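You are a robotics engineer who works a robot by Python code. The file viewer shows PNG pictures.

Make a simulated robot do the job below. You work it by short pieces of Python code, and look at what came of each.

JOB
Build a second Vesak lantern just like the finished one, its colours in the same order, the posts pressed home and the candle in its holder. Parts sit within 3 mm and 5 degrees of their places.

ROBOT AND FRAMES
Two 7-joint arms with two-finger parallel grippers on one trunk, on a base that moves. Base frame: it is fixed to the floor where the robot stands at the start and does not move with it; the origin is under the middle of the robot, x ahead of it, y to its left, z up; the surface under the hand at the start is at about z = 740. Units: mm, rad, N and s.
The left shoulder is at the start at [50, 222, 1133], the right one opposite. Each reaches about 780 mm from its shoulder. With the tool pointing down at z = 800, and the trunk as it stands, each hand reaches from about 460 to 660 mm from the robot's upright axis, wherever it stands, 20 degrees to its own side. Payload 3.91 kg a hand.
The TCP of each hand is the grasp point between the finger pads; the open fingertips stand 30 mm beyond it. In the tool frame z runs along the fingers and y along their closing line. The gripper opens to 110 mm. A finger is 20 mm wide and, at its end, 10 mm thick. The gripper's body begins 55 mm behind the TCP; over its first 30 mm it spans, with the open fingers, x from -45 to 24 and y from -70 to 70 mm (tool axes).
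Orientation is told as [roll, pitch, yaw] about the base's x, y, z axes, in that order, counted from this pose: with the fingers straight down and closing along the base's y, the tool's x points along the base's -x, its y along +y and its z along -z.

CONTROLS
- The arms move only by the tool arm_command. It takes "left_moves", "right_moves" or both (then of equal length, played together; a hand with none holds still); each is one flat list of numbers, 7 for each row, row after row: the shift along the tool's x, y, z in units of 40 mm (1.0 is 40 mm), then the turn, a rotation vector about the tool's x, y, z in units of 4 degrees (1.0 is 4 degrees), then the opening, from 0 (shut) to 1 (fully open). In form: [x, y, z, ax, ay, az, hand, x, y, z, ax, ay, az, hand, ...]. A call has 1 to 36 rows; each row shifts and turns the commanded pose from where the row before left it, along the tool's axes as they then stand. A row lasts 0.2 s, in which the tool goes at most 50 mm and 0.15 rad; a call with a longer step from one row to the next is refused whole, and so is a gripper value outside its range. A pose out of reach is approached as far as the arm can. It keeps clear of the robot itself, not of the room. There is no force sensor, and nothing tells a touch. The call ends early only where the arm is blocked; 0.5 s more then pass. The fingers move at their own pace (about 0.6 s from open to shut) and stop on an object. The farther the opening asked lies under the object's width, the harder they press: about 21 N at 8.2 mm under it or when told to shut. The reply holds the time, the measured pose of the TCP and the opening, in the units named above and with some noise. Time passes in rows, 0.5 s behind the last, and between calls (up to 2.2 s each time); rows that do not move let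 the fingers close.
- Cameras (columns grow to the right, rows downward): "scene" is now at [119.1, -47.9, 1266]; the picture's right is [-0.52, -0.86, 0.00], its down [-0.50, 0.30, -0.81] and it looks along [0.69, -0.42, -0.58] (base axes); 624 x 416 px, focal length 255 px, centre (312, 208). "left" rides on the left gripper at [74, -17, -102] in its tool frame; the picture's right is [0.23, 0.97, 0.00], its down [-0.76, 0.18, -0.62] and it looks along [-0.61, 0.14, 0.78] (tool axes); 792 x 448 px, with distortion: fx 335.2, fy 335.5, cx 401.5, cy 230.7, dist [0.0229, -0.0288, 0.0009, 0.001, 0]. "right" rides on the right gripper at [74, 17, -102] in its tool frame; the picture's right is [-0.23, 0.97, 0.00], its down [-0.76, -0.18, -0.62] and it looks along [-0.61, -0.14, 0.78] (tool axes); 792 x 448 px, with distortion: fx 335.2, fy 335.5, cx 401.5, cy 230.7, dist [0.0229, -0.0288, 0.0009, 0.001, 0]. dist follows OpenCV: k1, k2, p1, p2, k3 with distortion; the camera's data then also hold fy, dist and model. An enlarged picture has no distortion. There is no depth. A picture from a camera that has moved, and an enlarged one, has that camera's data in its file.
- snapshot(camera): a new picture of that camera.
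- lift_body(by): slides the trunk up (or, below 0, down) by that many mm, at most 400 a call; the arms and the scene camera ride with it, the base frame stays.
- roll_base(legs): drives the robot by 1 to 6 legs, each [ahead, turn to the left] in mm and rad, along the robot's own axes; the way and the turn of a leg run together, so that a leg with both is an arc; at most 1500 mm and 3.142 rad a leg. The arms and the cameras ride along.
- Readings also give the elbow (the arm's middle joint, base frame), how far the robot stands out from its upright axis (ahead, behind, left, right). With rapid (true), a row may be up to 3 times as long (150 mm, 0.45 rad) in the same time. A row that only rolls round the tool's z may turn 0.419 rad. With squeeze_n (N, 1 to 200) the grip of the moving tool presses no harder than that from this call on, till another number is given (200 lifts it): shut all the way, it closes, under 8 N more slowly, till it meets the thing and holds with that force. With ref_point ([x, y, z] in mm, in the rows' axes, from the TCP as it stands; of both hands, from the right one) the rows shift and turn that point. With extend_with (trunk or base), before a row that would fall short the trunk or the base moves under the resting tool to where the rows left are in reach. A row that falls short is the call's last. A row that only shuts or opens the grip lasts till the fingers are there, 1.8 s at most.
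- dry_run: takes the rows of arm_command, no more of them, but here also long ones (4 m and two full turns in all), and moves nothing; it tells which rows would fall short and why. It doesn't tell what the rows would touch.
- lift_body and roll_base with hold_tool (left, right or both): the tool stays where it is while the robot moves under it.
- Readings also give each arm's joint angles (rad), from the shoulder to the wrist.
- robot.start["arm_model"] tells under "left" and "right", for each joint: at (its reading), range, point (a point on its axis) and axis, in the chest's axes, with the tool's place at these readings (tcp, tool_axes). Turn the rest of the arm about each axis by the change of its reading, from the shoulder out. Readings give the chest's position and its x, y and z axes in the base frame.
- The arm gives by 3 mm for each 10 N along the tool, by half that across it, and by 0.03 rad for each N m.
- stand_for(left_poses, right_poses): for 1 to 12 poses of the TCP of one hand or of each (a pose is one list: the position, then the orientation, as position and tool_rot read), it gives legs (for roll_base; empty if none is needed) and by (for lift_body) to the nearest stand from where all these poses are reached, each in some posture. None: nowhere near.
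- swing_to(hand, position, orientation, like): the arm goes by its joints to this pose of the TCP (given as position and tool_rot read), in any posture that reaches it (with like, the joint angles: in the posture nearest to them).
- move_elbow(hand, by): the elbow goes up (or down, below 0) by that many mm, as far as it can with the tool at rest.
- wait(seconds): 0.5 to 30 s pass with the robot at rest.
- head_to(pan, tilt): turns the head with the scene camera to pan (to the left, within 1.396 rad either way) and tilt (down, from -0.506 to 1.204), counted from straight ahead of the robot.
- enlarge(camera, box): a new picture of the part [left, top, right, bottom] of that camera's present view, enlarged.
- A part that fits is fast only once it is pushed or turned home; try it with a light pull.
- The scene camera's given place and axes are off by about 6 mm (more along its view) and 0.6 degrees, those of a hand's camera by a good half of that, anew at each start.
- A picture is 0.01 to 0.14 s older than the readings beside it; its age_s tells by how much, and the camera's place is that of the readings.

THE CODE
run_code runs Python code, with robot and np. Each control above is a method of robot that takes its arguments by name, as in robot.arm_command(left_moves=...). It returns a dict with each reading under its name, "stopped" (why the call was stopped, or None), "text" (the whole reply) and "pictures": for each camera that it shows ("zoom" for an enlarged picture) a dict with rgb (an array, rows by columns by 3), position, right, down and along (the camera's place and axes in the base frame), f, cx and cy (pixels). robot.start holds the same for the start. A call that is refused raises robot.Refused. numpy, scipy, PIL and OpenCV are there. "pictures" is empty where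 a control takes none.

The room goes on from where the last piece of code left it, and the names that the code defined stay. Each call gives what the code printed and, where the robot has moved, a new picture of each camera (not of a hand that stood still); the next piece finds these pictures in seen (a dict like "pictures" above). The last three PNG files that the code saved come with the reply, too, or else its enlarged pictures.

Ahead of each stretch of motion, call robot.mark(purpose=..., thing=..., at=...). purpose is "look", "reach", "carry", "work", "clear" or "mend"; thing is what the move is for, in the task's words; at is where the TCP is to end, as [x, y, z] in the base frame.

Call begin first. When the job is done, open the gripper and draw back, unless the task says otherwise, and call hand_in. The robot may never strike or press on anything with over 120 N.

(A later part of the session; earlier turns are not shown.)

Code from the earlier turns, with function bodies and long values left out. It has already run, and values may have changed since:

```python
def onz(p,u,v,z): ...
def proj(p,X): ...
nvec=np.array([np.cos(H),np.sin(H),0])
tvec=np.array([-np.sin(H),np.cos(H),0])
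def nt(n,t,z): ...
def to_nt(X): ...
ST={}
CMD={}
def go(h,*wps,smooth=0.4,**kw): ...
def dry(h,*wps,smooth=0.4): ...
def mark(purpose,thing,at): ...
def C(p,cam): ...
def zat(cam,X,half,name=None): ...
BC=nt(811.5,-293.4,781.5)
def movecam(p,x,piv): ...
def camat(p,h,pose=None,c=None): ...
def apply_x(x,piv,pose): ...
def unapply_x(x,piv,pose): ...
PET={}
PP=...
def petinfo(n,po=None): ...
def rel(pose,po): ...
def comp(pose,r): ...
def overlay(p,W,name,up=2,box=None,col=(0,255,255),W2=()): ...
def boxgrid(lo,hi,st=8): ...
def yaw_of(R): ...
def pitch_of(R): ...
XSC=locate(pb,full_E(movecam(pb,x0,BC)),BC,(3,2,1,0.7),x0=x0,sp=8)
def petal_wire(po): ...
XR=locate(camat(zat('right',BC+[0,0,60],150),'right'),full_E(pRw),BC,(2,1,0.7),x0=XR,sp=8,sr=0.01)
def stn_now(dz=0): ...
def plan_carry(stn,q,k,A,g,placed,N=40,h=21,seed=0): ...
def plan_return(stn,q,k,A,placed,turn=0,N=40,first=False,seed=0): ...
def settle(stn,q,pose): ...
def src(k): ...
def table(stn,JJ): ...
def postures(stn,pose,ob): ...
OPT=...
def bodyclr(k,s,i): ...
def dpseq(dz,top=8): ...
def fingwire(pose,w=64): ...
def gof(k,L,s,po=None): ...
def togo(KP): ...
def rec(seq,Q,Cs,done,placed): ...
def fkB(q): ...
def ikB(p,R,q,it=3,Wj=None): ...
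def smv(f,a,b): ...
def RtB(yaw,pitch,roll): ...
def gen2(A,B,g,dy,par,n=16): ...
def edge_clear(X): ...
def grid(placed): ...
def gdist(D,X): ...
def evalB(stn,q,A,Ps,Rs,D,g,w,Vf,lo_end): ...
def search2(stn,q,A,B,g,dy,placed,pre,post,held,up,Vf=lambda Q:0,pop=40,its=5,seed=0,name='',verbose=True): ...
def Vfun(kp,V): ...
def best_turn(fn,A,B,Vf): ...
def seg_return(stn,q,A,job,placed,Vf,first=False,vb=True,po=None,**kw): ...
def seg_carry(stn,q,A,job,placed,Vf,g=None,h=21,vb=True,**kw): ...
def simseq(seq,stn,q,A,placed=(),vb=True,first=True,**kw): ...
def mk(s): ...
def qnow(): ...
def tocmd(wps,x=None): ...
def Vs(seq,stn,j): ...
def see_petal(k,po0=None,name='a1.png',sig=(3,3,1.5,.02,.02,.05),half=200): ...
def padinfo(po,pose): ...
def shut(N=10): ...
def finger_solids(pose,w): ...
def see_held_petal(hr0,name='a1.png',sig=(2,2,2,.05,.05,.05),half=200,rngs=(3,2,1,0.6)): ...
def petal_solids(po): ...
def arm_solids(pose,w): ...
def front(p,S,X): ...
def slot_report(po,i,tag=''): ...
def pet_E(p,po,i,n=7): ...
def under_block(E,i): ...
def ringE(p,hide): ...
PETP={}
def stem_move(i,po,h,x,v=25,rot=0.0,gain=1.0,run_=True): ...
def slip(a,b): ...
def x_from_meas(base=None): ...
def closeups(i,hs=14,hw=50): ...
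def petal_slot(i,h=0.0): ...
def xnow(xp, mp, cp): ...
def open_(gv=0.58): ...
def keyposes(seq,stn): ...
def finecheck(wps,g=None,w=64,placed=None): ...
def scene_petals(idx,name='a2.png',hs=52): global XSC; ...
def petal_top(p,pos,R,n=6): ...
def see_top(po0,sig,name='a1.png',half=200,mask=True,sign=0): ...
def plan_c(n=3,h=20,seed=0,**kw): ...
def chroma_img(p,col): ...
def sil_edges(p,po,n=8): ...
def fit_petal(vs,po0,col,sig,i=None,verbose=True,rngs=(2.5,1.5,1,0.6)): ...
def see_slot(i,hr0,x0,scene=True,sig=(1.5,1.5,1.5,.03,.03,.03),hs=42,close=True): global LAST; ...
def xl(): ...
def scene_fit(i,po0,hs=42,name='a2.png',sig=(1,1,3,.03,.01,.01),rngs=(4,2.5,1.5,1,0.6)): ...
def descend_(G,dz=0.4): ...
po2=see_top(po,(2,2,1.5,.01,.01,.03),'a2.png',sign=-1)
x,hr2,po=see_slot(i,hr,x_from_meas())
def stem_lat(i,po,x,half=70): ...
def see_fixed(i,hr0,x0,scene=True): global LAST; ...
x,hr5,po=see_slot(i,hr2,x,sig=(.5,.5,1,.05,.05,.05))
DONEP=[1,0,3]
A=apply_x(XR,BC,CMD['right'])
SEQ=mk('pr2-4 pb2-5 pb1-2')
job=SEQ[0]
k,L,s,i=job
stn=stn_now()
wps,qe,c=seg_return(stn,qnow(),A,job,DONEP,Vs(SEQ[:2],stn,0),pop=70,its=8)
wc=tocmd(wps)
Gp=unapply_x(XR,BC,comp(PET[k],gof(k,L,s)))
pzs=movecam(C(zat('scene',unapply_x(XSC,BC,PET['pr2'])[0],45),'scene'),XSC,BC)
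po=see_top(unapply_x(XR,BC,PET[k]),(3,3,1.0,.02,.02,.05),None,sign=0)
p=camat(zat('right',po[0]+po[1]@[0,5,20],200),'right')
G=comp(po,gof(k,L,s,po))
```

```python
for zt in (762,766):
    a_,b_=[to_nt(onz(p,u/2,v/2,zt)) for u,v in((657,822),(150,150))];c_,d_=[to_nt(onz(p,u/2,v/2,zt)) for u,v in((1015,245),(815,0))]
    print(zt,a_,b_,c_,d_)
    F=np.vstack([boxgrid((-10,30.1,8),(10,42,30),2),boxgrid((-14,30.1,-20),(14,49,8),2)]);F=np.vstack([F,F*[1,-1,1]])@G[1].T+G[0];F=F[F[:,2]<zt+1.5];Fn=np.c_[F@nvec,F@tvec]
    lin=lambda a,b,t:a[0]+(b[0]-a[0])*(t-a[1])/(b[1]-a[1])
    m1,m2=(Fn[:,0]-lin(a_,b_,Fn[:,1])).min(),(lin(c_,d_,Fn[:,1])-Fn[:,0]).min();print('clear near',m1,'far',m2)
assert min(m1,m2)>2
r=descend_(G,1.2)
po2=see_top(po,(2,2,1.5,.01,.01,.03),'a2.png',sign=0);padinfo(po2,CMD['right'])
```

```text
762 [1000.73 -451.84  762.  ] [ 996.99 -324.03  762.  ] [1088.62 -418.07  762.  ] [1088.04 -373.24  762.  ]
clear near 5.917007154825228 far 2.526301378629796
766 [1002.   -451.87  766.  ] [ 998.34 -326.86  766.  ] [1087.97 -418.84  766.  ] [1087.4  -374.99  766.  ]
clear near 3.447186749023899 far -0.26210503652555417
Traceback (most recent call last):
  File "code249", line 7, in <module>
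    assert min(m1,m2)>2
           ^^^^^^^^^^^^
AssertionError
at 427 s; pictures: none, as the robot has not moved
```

```python
dP=po[0]-unapply_x(XR,BC,PET[k])[0]
pm=movecam(p,XR,BC);pm['position']=pm['position']-dP
def tri_(obs):
    A_=np.zeros((3,3));b_=np.zeros(3)
    for p_,u,v in obs:
        d=onz(p_,u,v,700)-p_['position'];d/=np.linalg.norm(d);M=np.eye(3)-np.outer(d,d);A_+=M;b_+=M@p_['position']
    X=np.linalg.solve(A_,b_);return X,[np.round(proj(p_,X)[0]-[u,v],2) for p_,u,v in obs]
X,e=tri_([(pm,657/2,822/2),(pzs,715/2,610/2)]);print('near rail inner top corner',to_nt(X),e)
X2,e=tri_([(pm,1257/2,350/2),(pzs,871/2,387/2)]);print('far rail outer top corner',to_nt(X2),e)
zt=(X[2]+X2[2])/2
print('far inner top corner',to_nt(onz(pzs,853/2,407/2,zt)),to_nt(onz(pzs,125/2,114/2,zt)),'hand',to_nt(onz(pm,1015/2,245/2,zt)),to_nt(onz(pm,815/2,0,zt)))
print('floor',to_nt(tri_([(pm,1305/2,316/2),(pzs,880/2,408/2)])[0]))
Gm=apply_x(XR,BC,(G[0]-dP,G[1]))
for y in (30.1,40.1):
    print(y,[to_nt(Gm[0]+Gm[1]@[x_,sg*y,30]).round(1).tolist() for sg in(1,-1) for x_ in(-10,10)])
```

```text
near rail inner top corner [1008.66 -455.61  766.26] [array([-0.65, -0.58]), array([0.51, 0.19])]
far rail outer top corner [1110.04 -452.85  765.69] [array([0.27, 0.18]), array([-0.17, -0.03])]
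far inner top corner [1099.37 -452.44  765.97] [1092.22 -240.6   765.97] hand [1094.33 -422.58  765.97] [1093.62 -378.77  765.97]
floor [1121.65 -453.03  750.98]
30.1 [[1078.7, -443.9, 756.6], [1085.6, -430.2, 769.4], [1024.8, -417.1, 756.9], [1031.7, -403.5, 769.8]]
40.1 [[1087.7, -448.3, 756.5], [1094.6, -434.6, 769.4], [1015.8, -412.7, 757.0], [1022.7, -399.0, 769.8]]
at 427 s; pictures: none, as the robot has not moved
```

```python
pc=camat(zat('right',unapply_x(XR,BC,(nt(1098,-405,766),np.eye(3)))[0],80),'right');pcm=movecam(pc,XR,BC);pcm['position']=pcm['position']-dP
overlay(pcm,[np.array([nt(n_+0.034*(-430-t_),t_,766) for t_ in(-400,-390)]) for n_ in(1090,1095,1100,1105,1110)],'a1.png',2)
```

```text
at 427 s; pictures: a1.png
```

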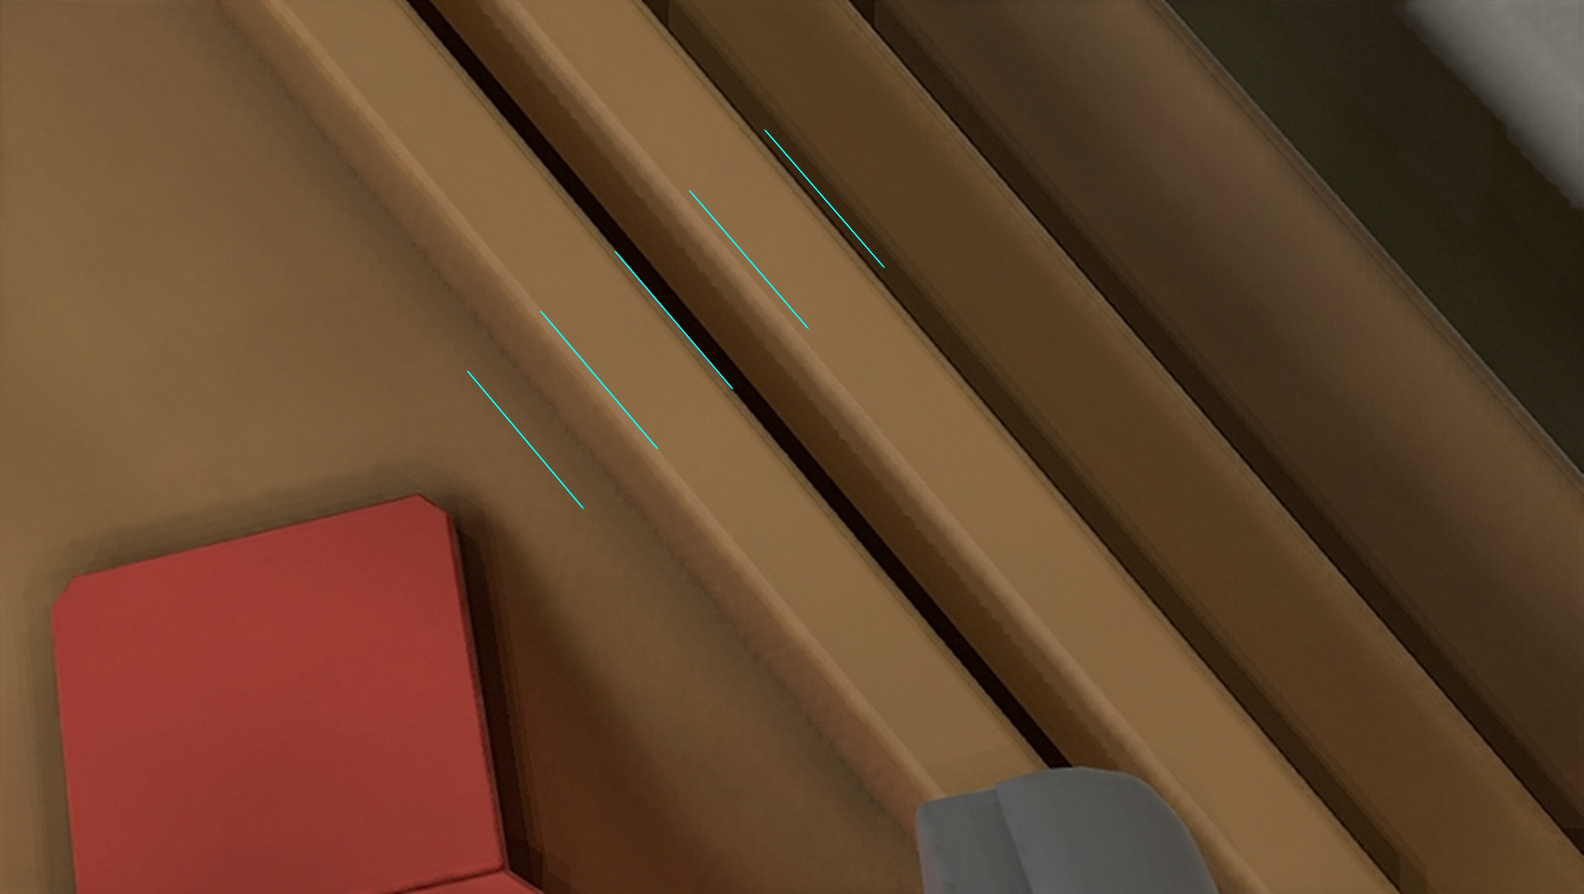

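```python
yv=G[1][:,1]*np.sign(G[1][:,1]@nvec);G2=(G[0]-0.8*yv,G[1])
r=go('right',dict(p=G2[0]+[0,0,13],R=G2[1],v=60),dict(p=G2[0]-[0,0,1.0],v=25))
po2=see_top(po,(2,2,1.5,.01,.01,.03),'a2.png',sign=0);padinfo(po2,CMD['right'])
```

```text
right t 428.9 ntz [1039.46 -436.09  787.4 ] err(ntz) [-0.1   0.7   1.93] rot err deg [0.06, 0.01, 0.04] w 60.2 elbow [ 780.81 -670.37 1089.3 ] chest z 1221.6 q [0.129, 1.141, -0.578, 0.579, -0.695, 0.456, -1.084] stopped None
fit n 98 inl 98 med 0.041
shift [-0.21 -0.68 -1.18] turn [-0.   -0.17 -0.12]
 fingertip corner: across 0.88 along leaf 9.66 below leaf -7.58 z 768.9
 fingertip corner: across 0.88 along leaf 25.80 below leaf 4.23 z 756.1
at 429 s; pictures: scene, right, a2.png
```

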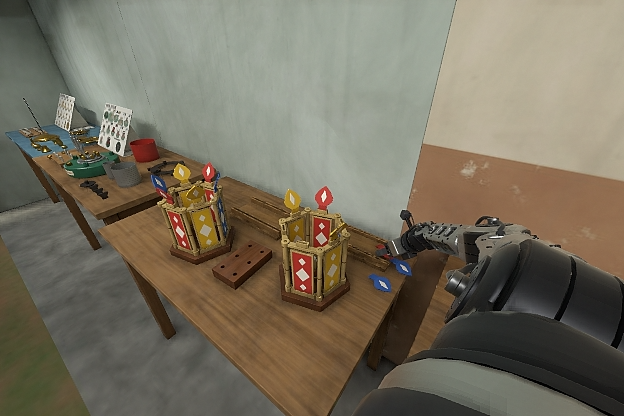

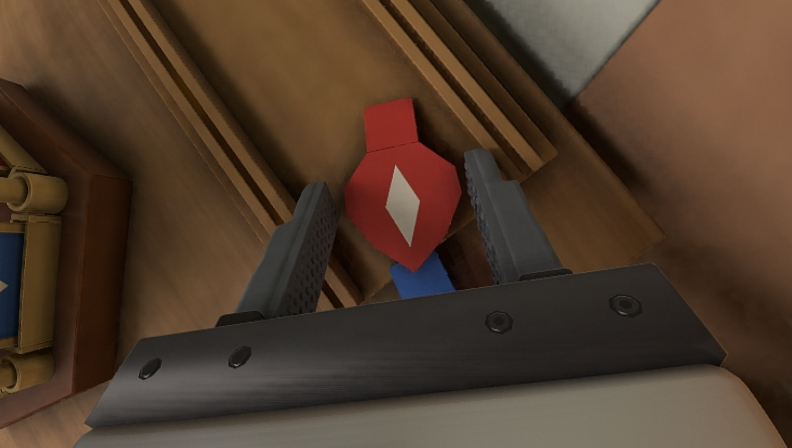

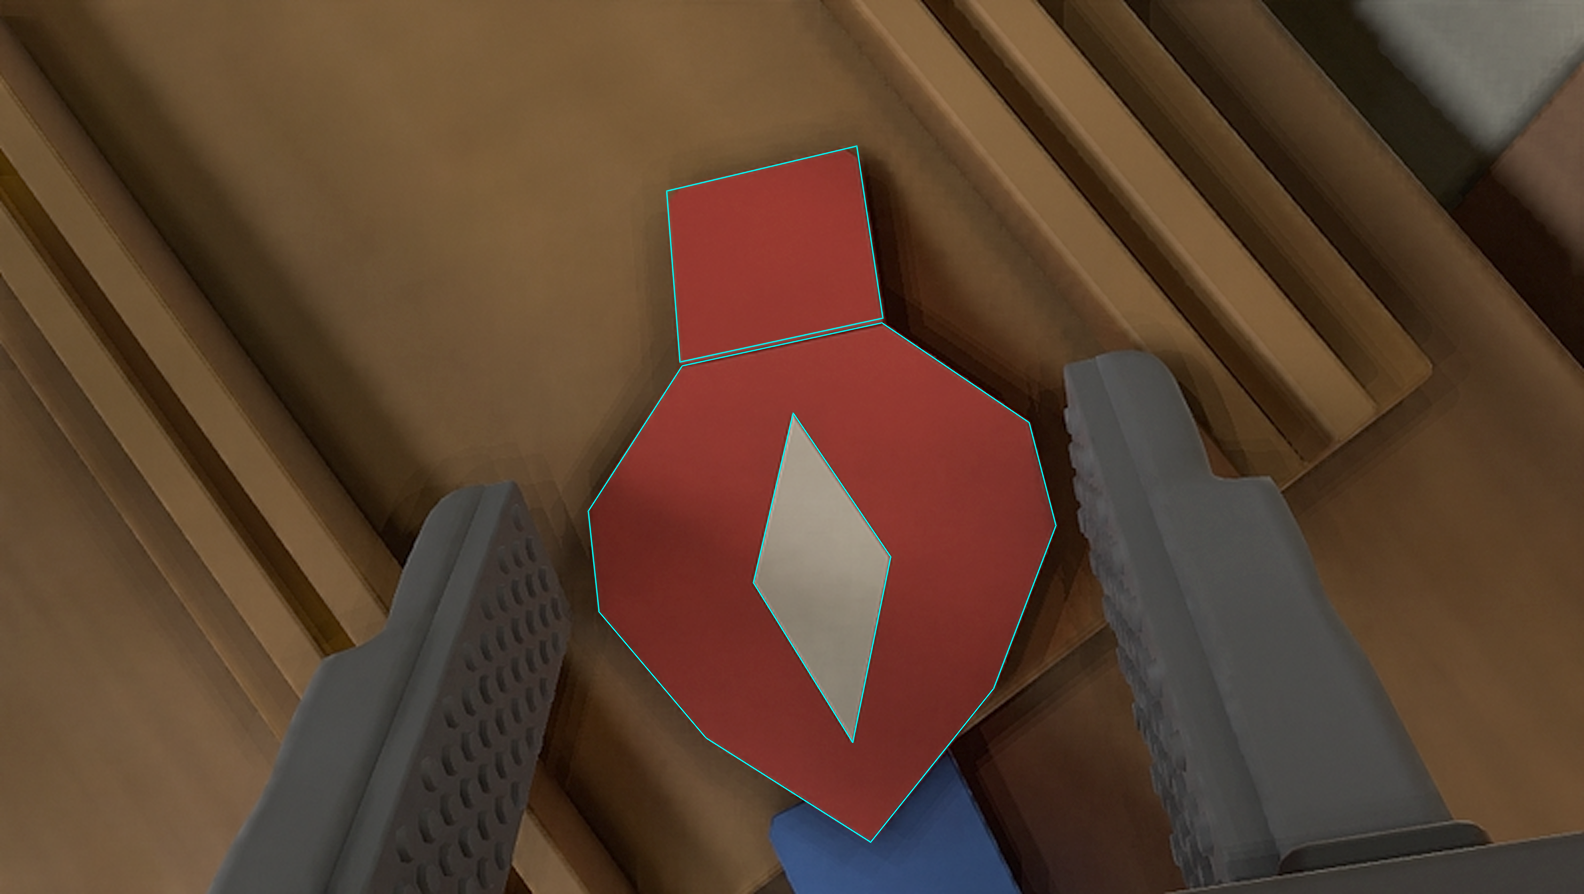

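```python
r=shut()
po3=see_top(po2,(2,2,1,.02,.02,.03),sign=0);padinfo(po3,CMD['right']);hr=rel(CMD['right'],po3)
wc,qe,g=plan_c(n=2)
```

```text
right t 429.9 ntz [1039.23 -436.09  788.8 ] err(ntz) [-0.32  0.7   3.33] rot err deg [0.06, 0.01, 0.04] w 53.0 elbow [ 780.81 -670.37 1089.3 ] chest z 1221.6 q [0.129, 1.141, -0.576, 0.576, -0.695, 0.457, -1.087] stopped None
fit n 86 inl 86 med 0.042
shift [-0.34  0.93  0.35] turn [-0.09 -0.31  0.24]
 fingertip corner: across 0.16 along leaf 10.35 below leaf -7.29 z 768.9
 fingertip corner: across 0.30 along leaf 26.50 below leaf 4.51 z 756.1
pr2>4   c 5.6 T 2.8 dy  -46 body 66 fing 26 room 78 | e 0.0 v 1.1 m 0.20/0.21 arm 182 | e 0.0 v 1.0 m 0.20/0.20 arm 182 [-0.94, 2.36, 0.1, 1.14, -0.21, 1.38, 0.77] [737.0, -525.0, 1330.0]
dry 20 every row is in reach
rows: body [118, 118, 117, 111, 99, 89, 86, 88, 85, 92, 102, 108, 112, 109, 98, 83, 71, 63, 61, 60]
rows: fing [114, 115, 118, 119, 111, 94, 75, 57, 49, 45, 36, 42, 41, 26, 23, 31, 22, 12, 10, 9]
[([1040.0, -437.0, 815.0], -117, -40), ([1016.0, -432.0, 878.0], -120, -34), ([934.0, -408.0, 997.0], -134, -14), ([840.0, -368.0, 1072.0], -155, 10), ([768.0, -330.0, 1070.0], -165, 27), ([739.0, -311.0, 1047.0], -163, 30), ([738.0, -310.0, 1031.0], -162, 29), ([738.0, -310.0, 1031.0], -162, 29)]
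at 430 s; pictures: scene, right, a1.png
```

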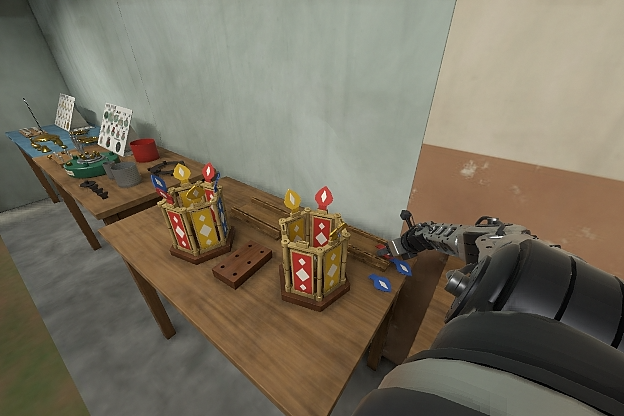

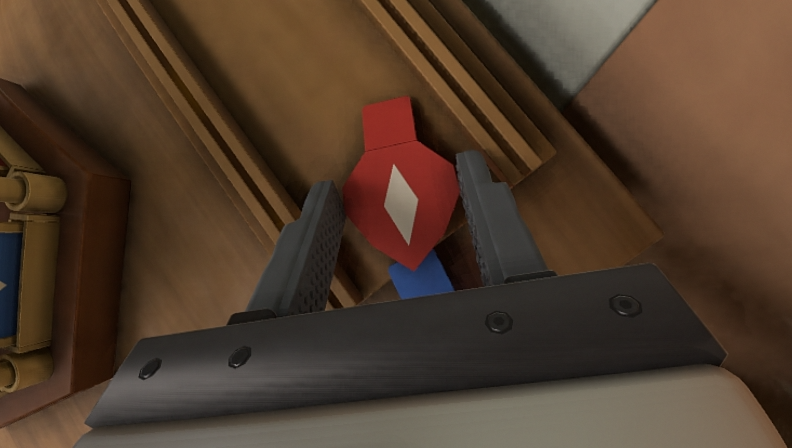

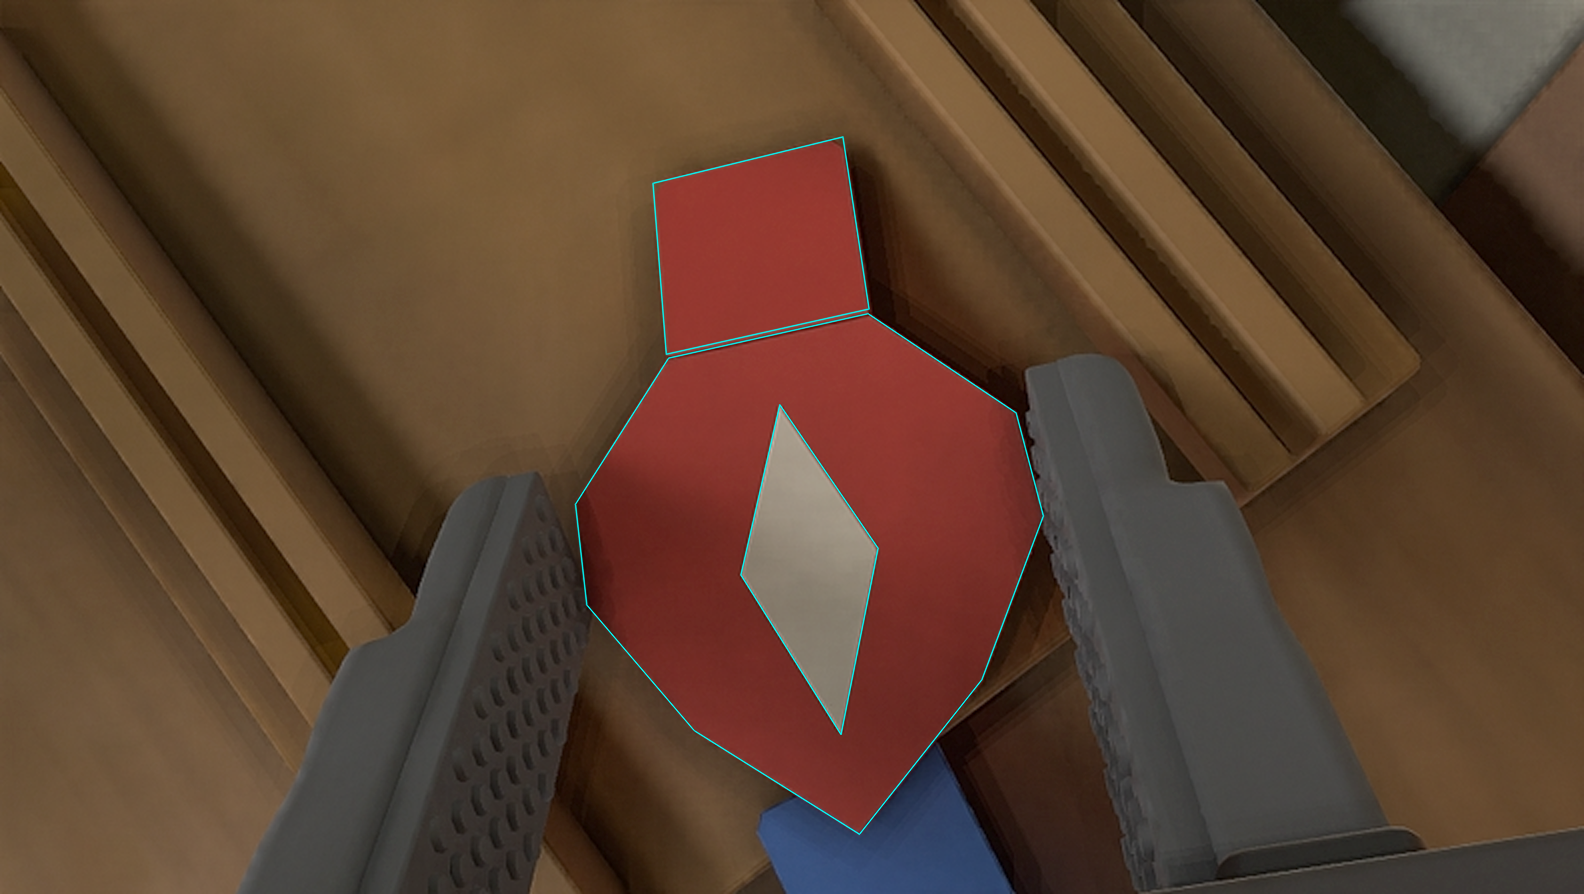

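```python
for w in wc[1:-2]: w['v']=165;w['w']=0.6
mark('carry','red petal',unapply_x(XR,BC,comp(petal_slot(i,0),g))[0])
r=go('right',*wc);print('predicted',qe.round(2))
x,hr2,po=see_slot(i,hr,x_from_meas());slip(hr,hr2);lat=stem_lat(i,po,x)
```

```text
right t 434.6 ntz [ 737.4  -310.05 1032.4 ] err(ntz) [-0.86  0.09  1.25] rot err deg [-0.05, 0.17, -0.1] w 53.0 elbow [ 727.38 -516.03 1337.3 ] chest z 1224.1 q [-0.937, 2.379, 0.068, 1.143, -0.169, 1.37, 0.749] stopped None
predicted [-0.94  2.36  0.1   1.14 -0.21  1.38  0.77]
locate n 185 inl 174 med 0.104 shift [-0.01, 0.01, -0.01] rot [-0.02, -0.04, 0.01]
fit n 135 inl 125 med 0.049
hand  stem end: along slot 0.85 outward -0.07 h 20.50 | lean out -0.0 sideways 0.2 twist 0.4
locate n 301 inl 282 med 0.103 shift [-0.07, 0.05, 0.13] rot [-0.04, 0.02, -0.03]
fit n 240 inl 224 med 0.089
both  stem end: along slot 0.91 outward -0.02 h 20.44 | lean out 0.5 sideways 0.2 twist -0.0
offset of this pose [ 4.47 -4.9   0.18]
slip in grip (tool) [-0.01 -0.02 -0.11] [-0.16  0.66 -0.02]
edge offsets (colour, any) [[0.01, -0.03], [0.05, -0.02]] -> along slot [0.88 0.87]
at 435 s; pictures: scene, right, a2.png, a1.png
```

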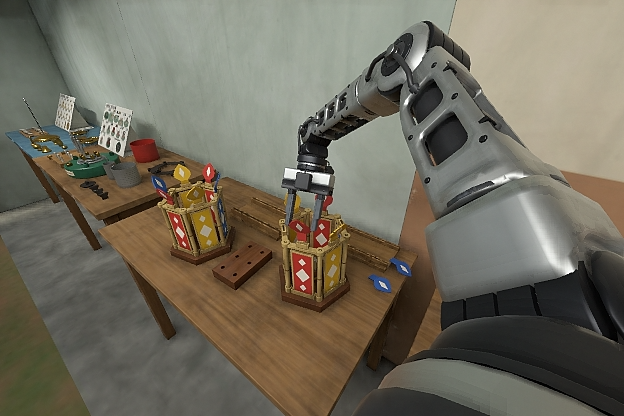

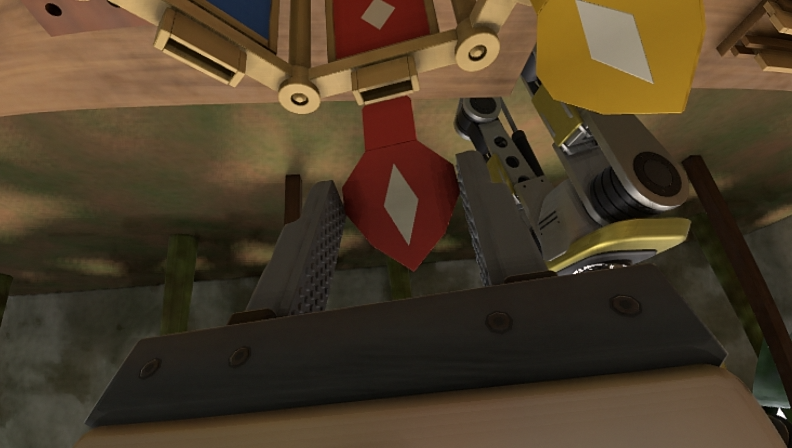

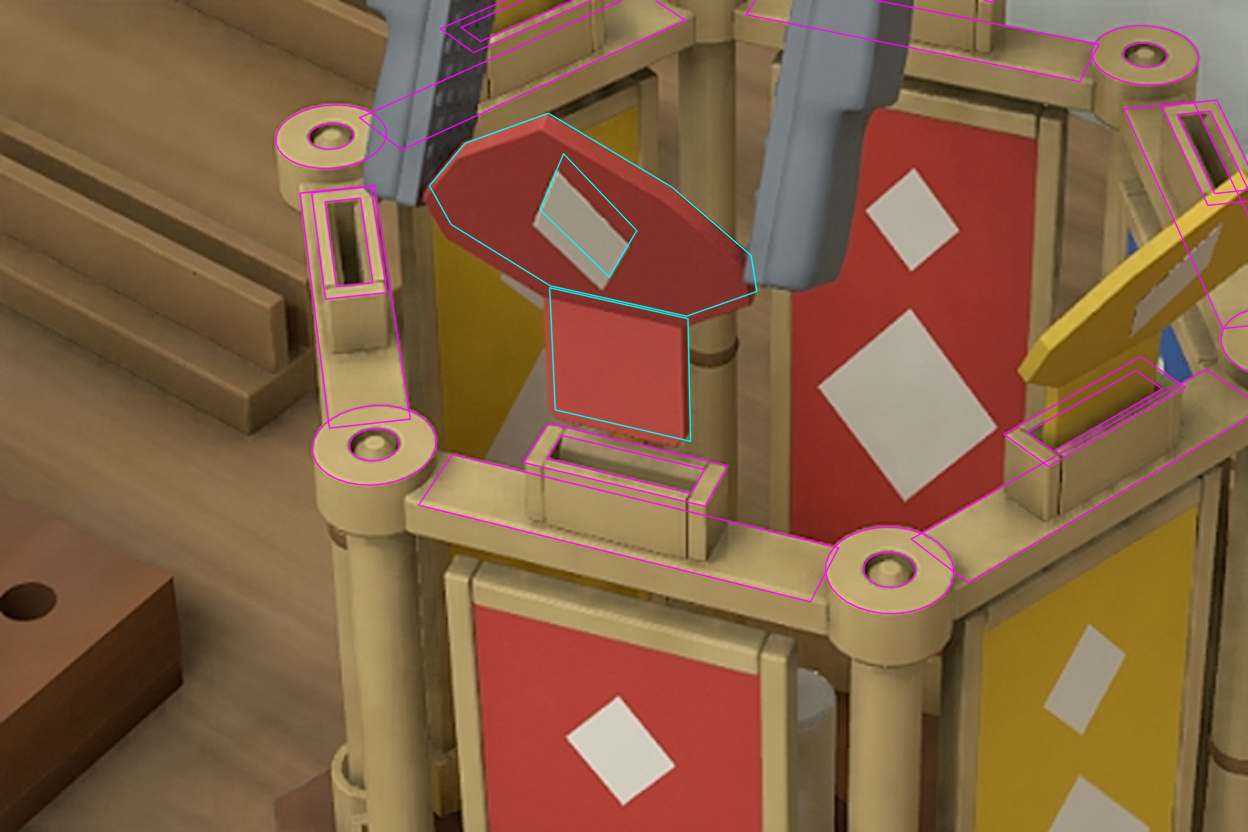

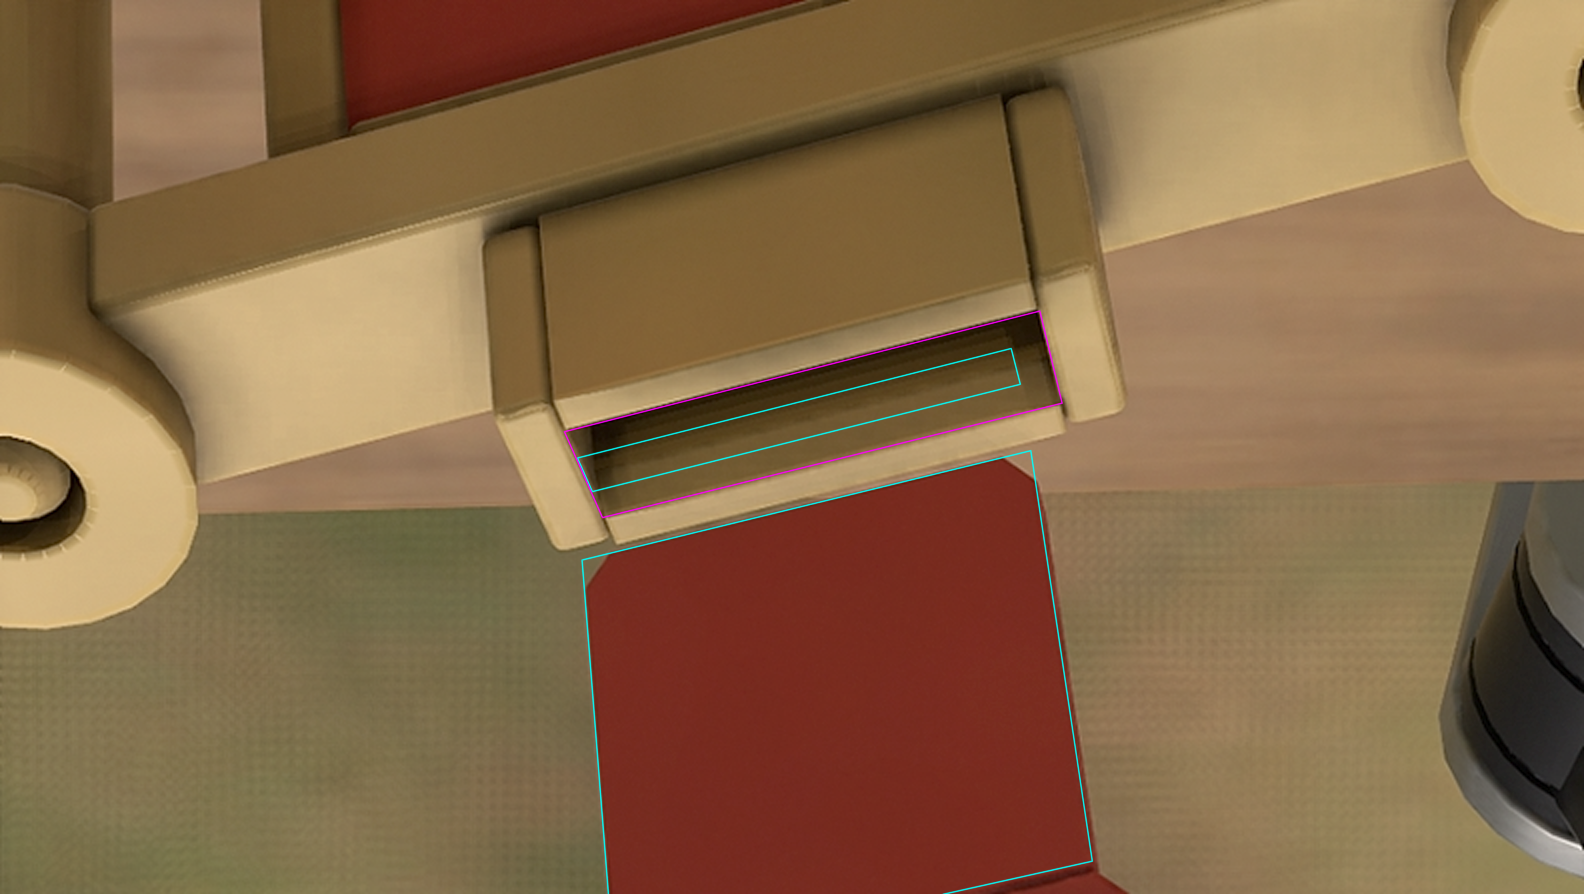

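```python
w1=stem_move(i,po,18.5,x,v=12,run_=False);w2=stem_move(i,po,14.9,x,v=10,run_=False)
r=go('right',w1,w2,dict(T=0.2))
x,po,lat=see_fixed(i,hr2,x,False)
```

```text
right t 435.9 ntz [ 739.4 -312.2 1028.7] err(ntz) [ 0.88 -1.2   3.09] rot err deg [-0.05, 0.17, -0.1] w 53.0 elbow [ 726.22 -512.16 1333.8 ] chest z 1224.1 q [-0.949, 2.377, 0.07, 1.143, -0.169, 1.361, 0.745] stopped None
locate n 170 inl 162 med 0.112 shift [0.01, -0.0, 0.01] rot [0.0, -0.03, -0.01]
fixed stem end: along slot -0.20 outward -0.23 h 14.97 | lean out 0.6 sideways 0.3 twist -0.0
edge offsets (colour, any) [[0.04, -0.05], [0.08, -0.03]] -> along slot [-0.24 -0.26]
at 436 s; pictures: scene, right, a1.png
```

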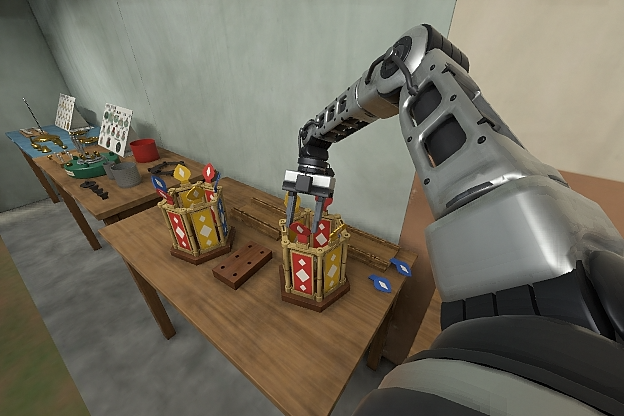

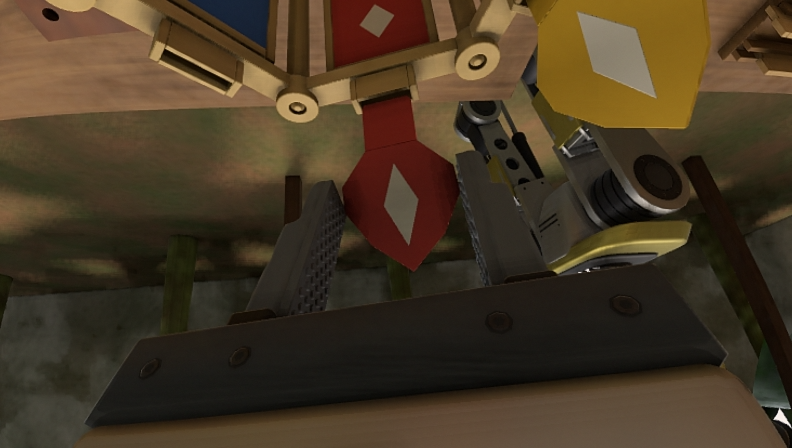

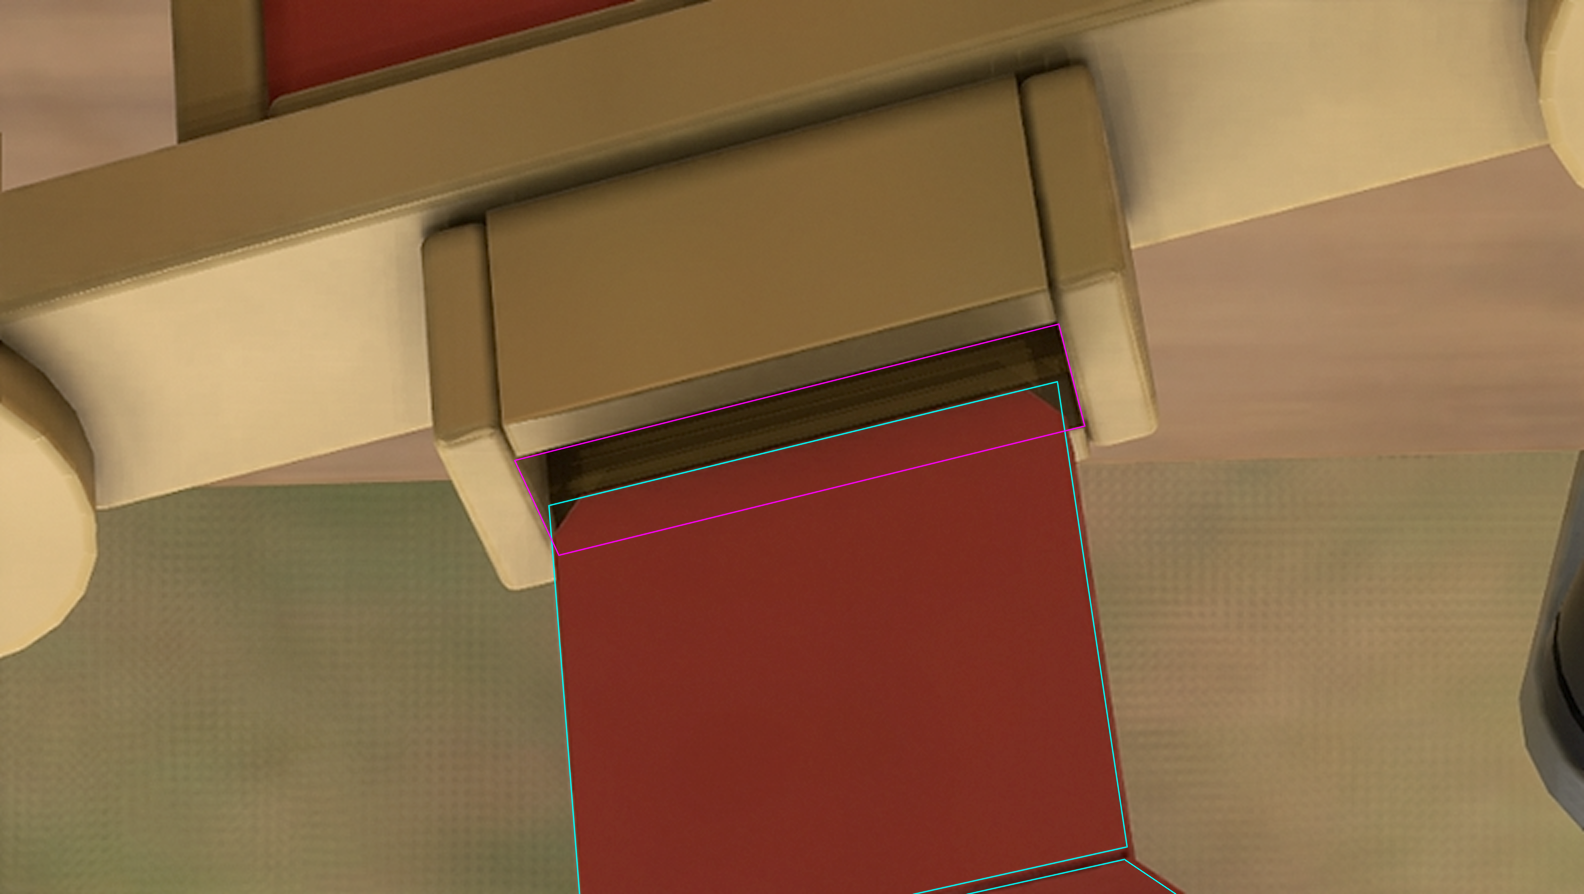

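```python
def enter_and_seat(i,hr_,x,lat,dl=0.0,dr=0.0):
    S=petal_slot(i,0);ex_,ey_=S[1][:,0],S[1][:,1];P0=CMD['right'][0].copy()
    go('right',dict(p=P0+dl*ex_+dr*ey_+[0,0,-3.5],v=10))
    x,po,lat=see_fixed(i,hr_,x,False);e,a=slot_report(po,i);h_=e[2]+PP['Ls']
    if h_>12.7: print('NOT ENTERED');return x,po,False
    P0=CMD['right'][0].copy()
    go('right',dict(p=P0-0.5*lat*ex_-0.5*(e[1]+0.1)*ey_+[0,0,-(h_-0.4)],v=15),dict(T=0.2))
    x,po,lat=see_fixed(i,hr_,x);return x,po,True
x,po,ok=enter_and_seat(i,hr2,x,lat,0.1)
```

```text
right t 436.8 ntz [ 739.32 -311.79 1023.2 ] err(ntz) [ 0.84 -0.89  1.09] rot err deg [-0.05, 0.17, -0.1] w 53.0 elbow [ 726.76 -514.   1333.1 ] chest z 1224.1 q [-0.958, 2.375, 0.073, 1.141, -0.168, 1.354, 0.742] stopped None
locate n 166 inl 156 med 0.103 shift [0.01, 0.0, 0.01] rot [-0.0, -0.01, 0.01]
fixed stem end: along slot -0.06 outward -0.20 h 11.84 | lean out 0.6 sideways 0.2 twist -0.0
edge offsets (colour, any) [[0.04, -0.05], [0.09, -0.03]] -> along slot [-0.1  -0.11]
 stem end: along slot -0.06 outward -0.20 h 11.84 | lean out 0.6 sideways 0.2 twist -0.0
right t 438.3 ntz [ 738.06 -310.51 1012.5 ] err(ntz) [-0.37  0.36  1.84] rot err deg [0.05, 0.2, -0.16] w 53.0 elbow [ 732.39 -510.47 1326.1 ] chest z 1224.1 q [-0.991, 2.374, 0.084, 1.134, -0.164, 1.337, 0.731] stopped None
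locate n 166 inl 153 med 0.106 shift [0.0, -0.0, 0.0] rot [0.0, 0.01, 0.0]
fixed stem end: along slot 0.01 outward -0.11 h 0.48 | lean out 0.6 sideways 0.2 twist 0.0
edge offsets (colour, any) [[0.02, -0.04], [0.06, -0.01]] -> along slot [-0.02 -0.02]
at 438 s; pictures: scene, right, a1.png, a2.png
```

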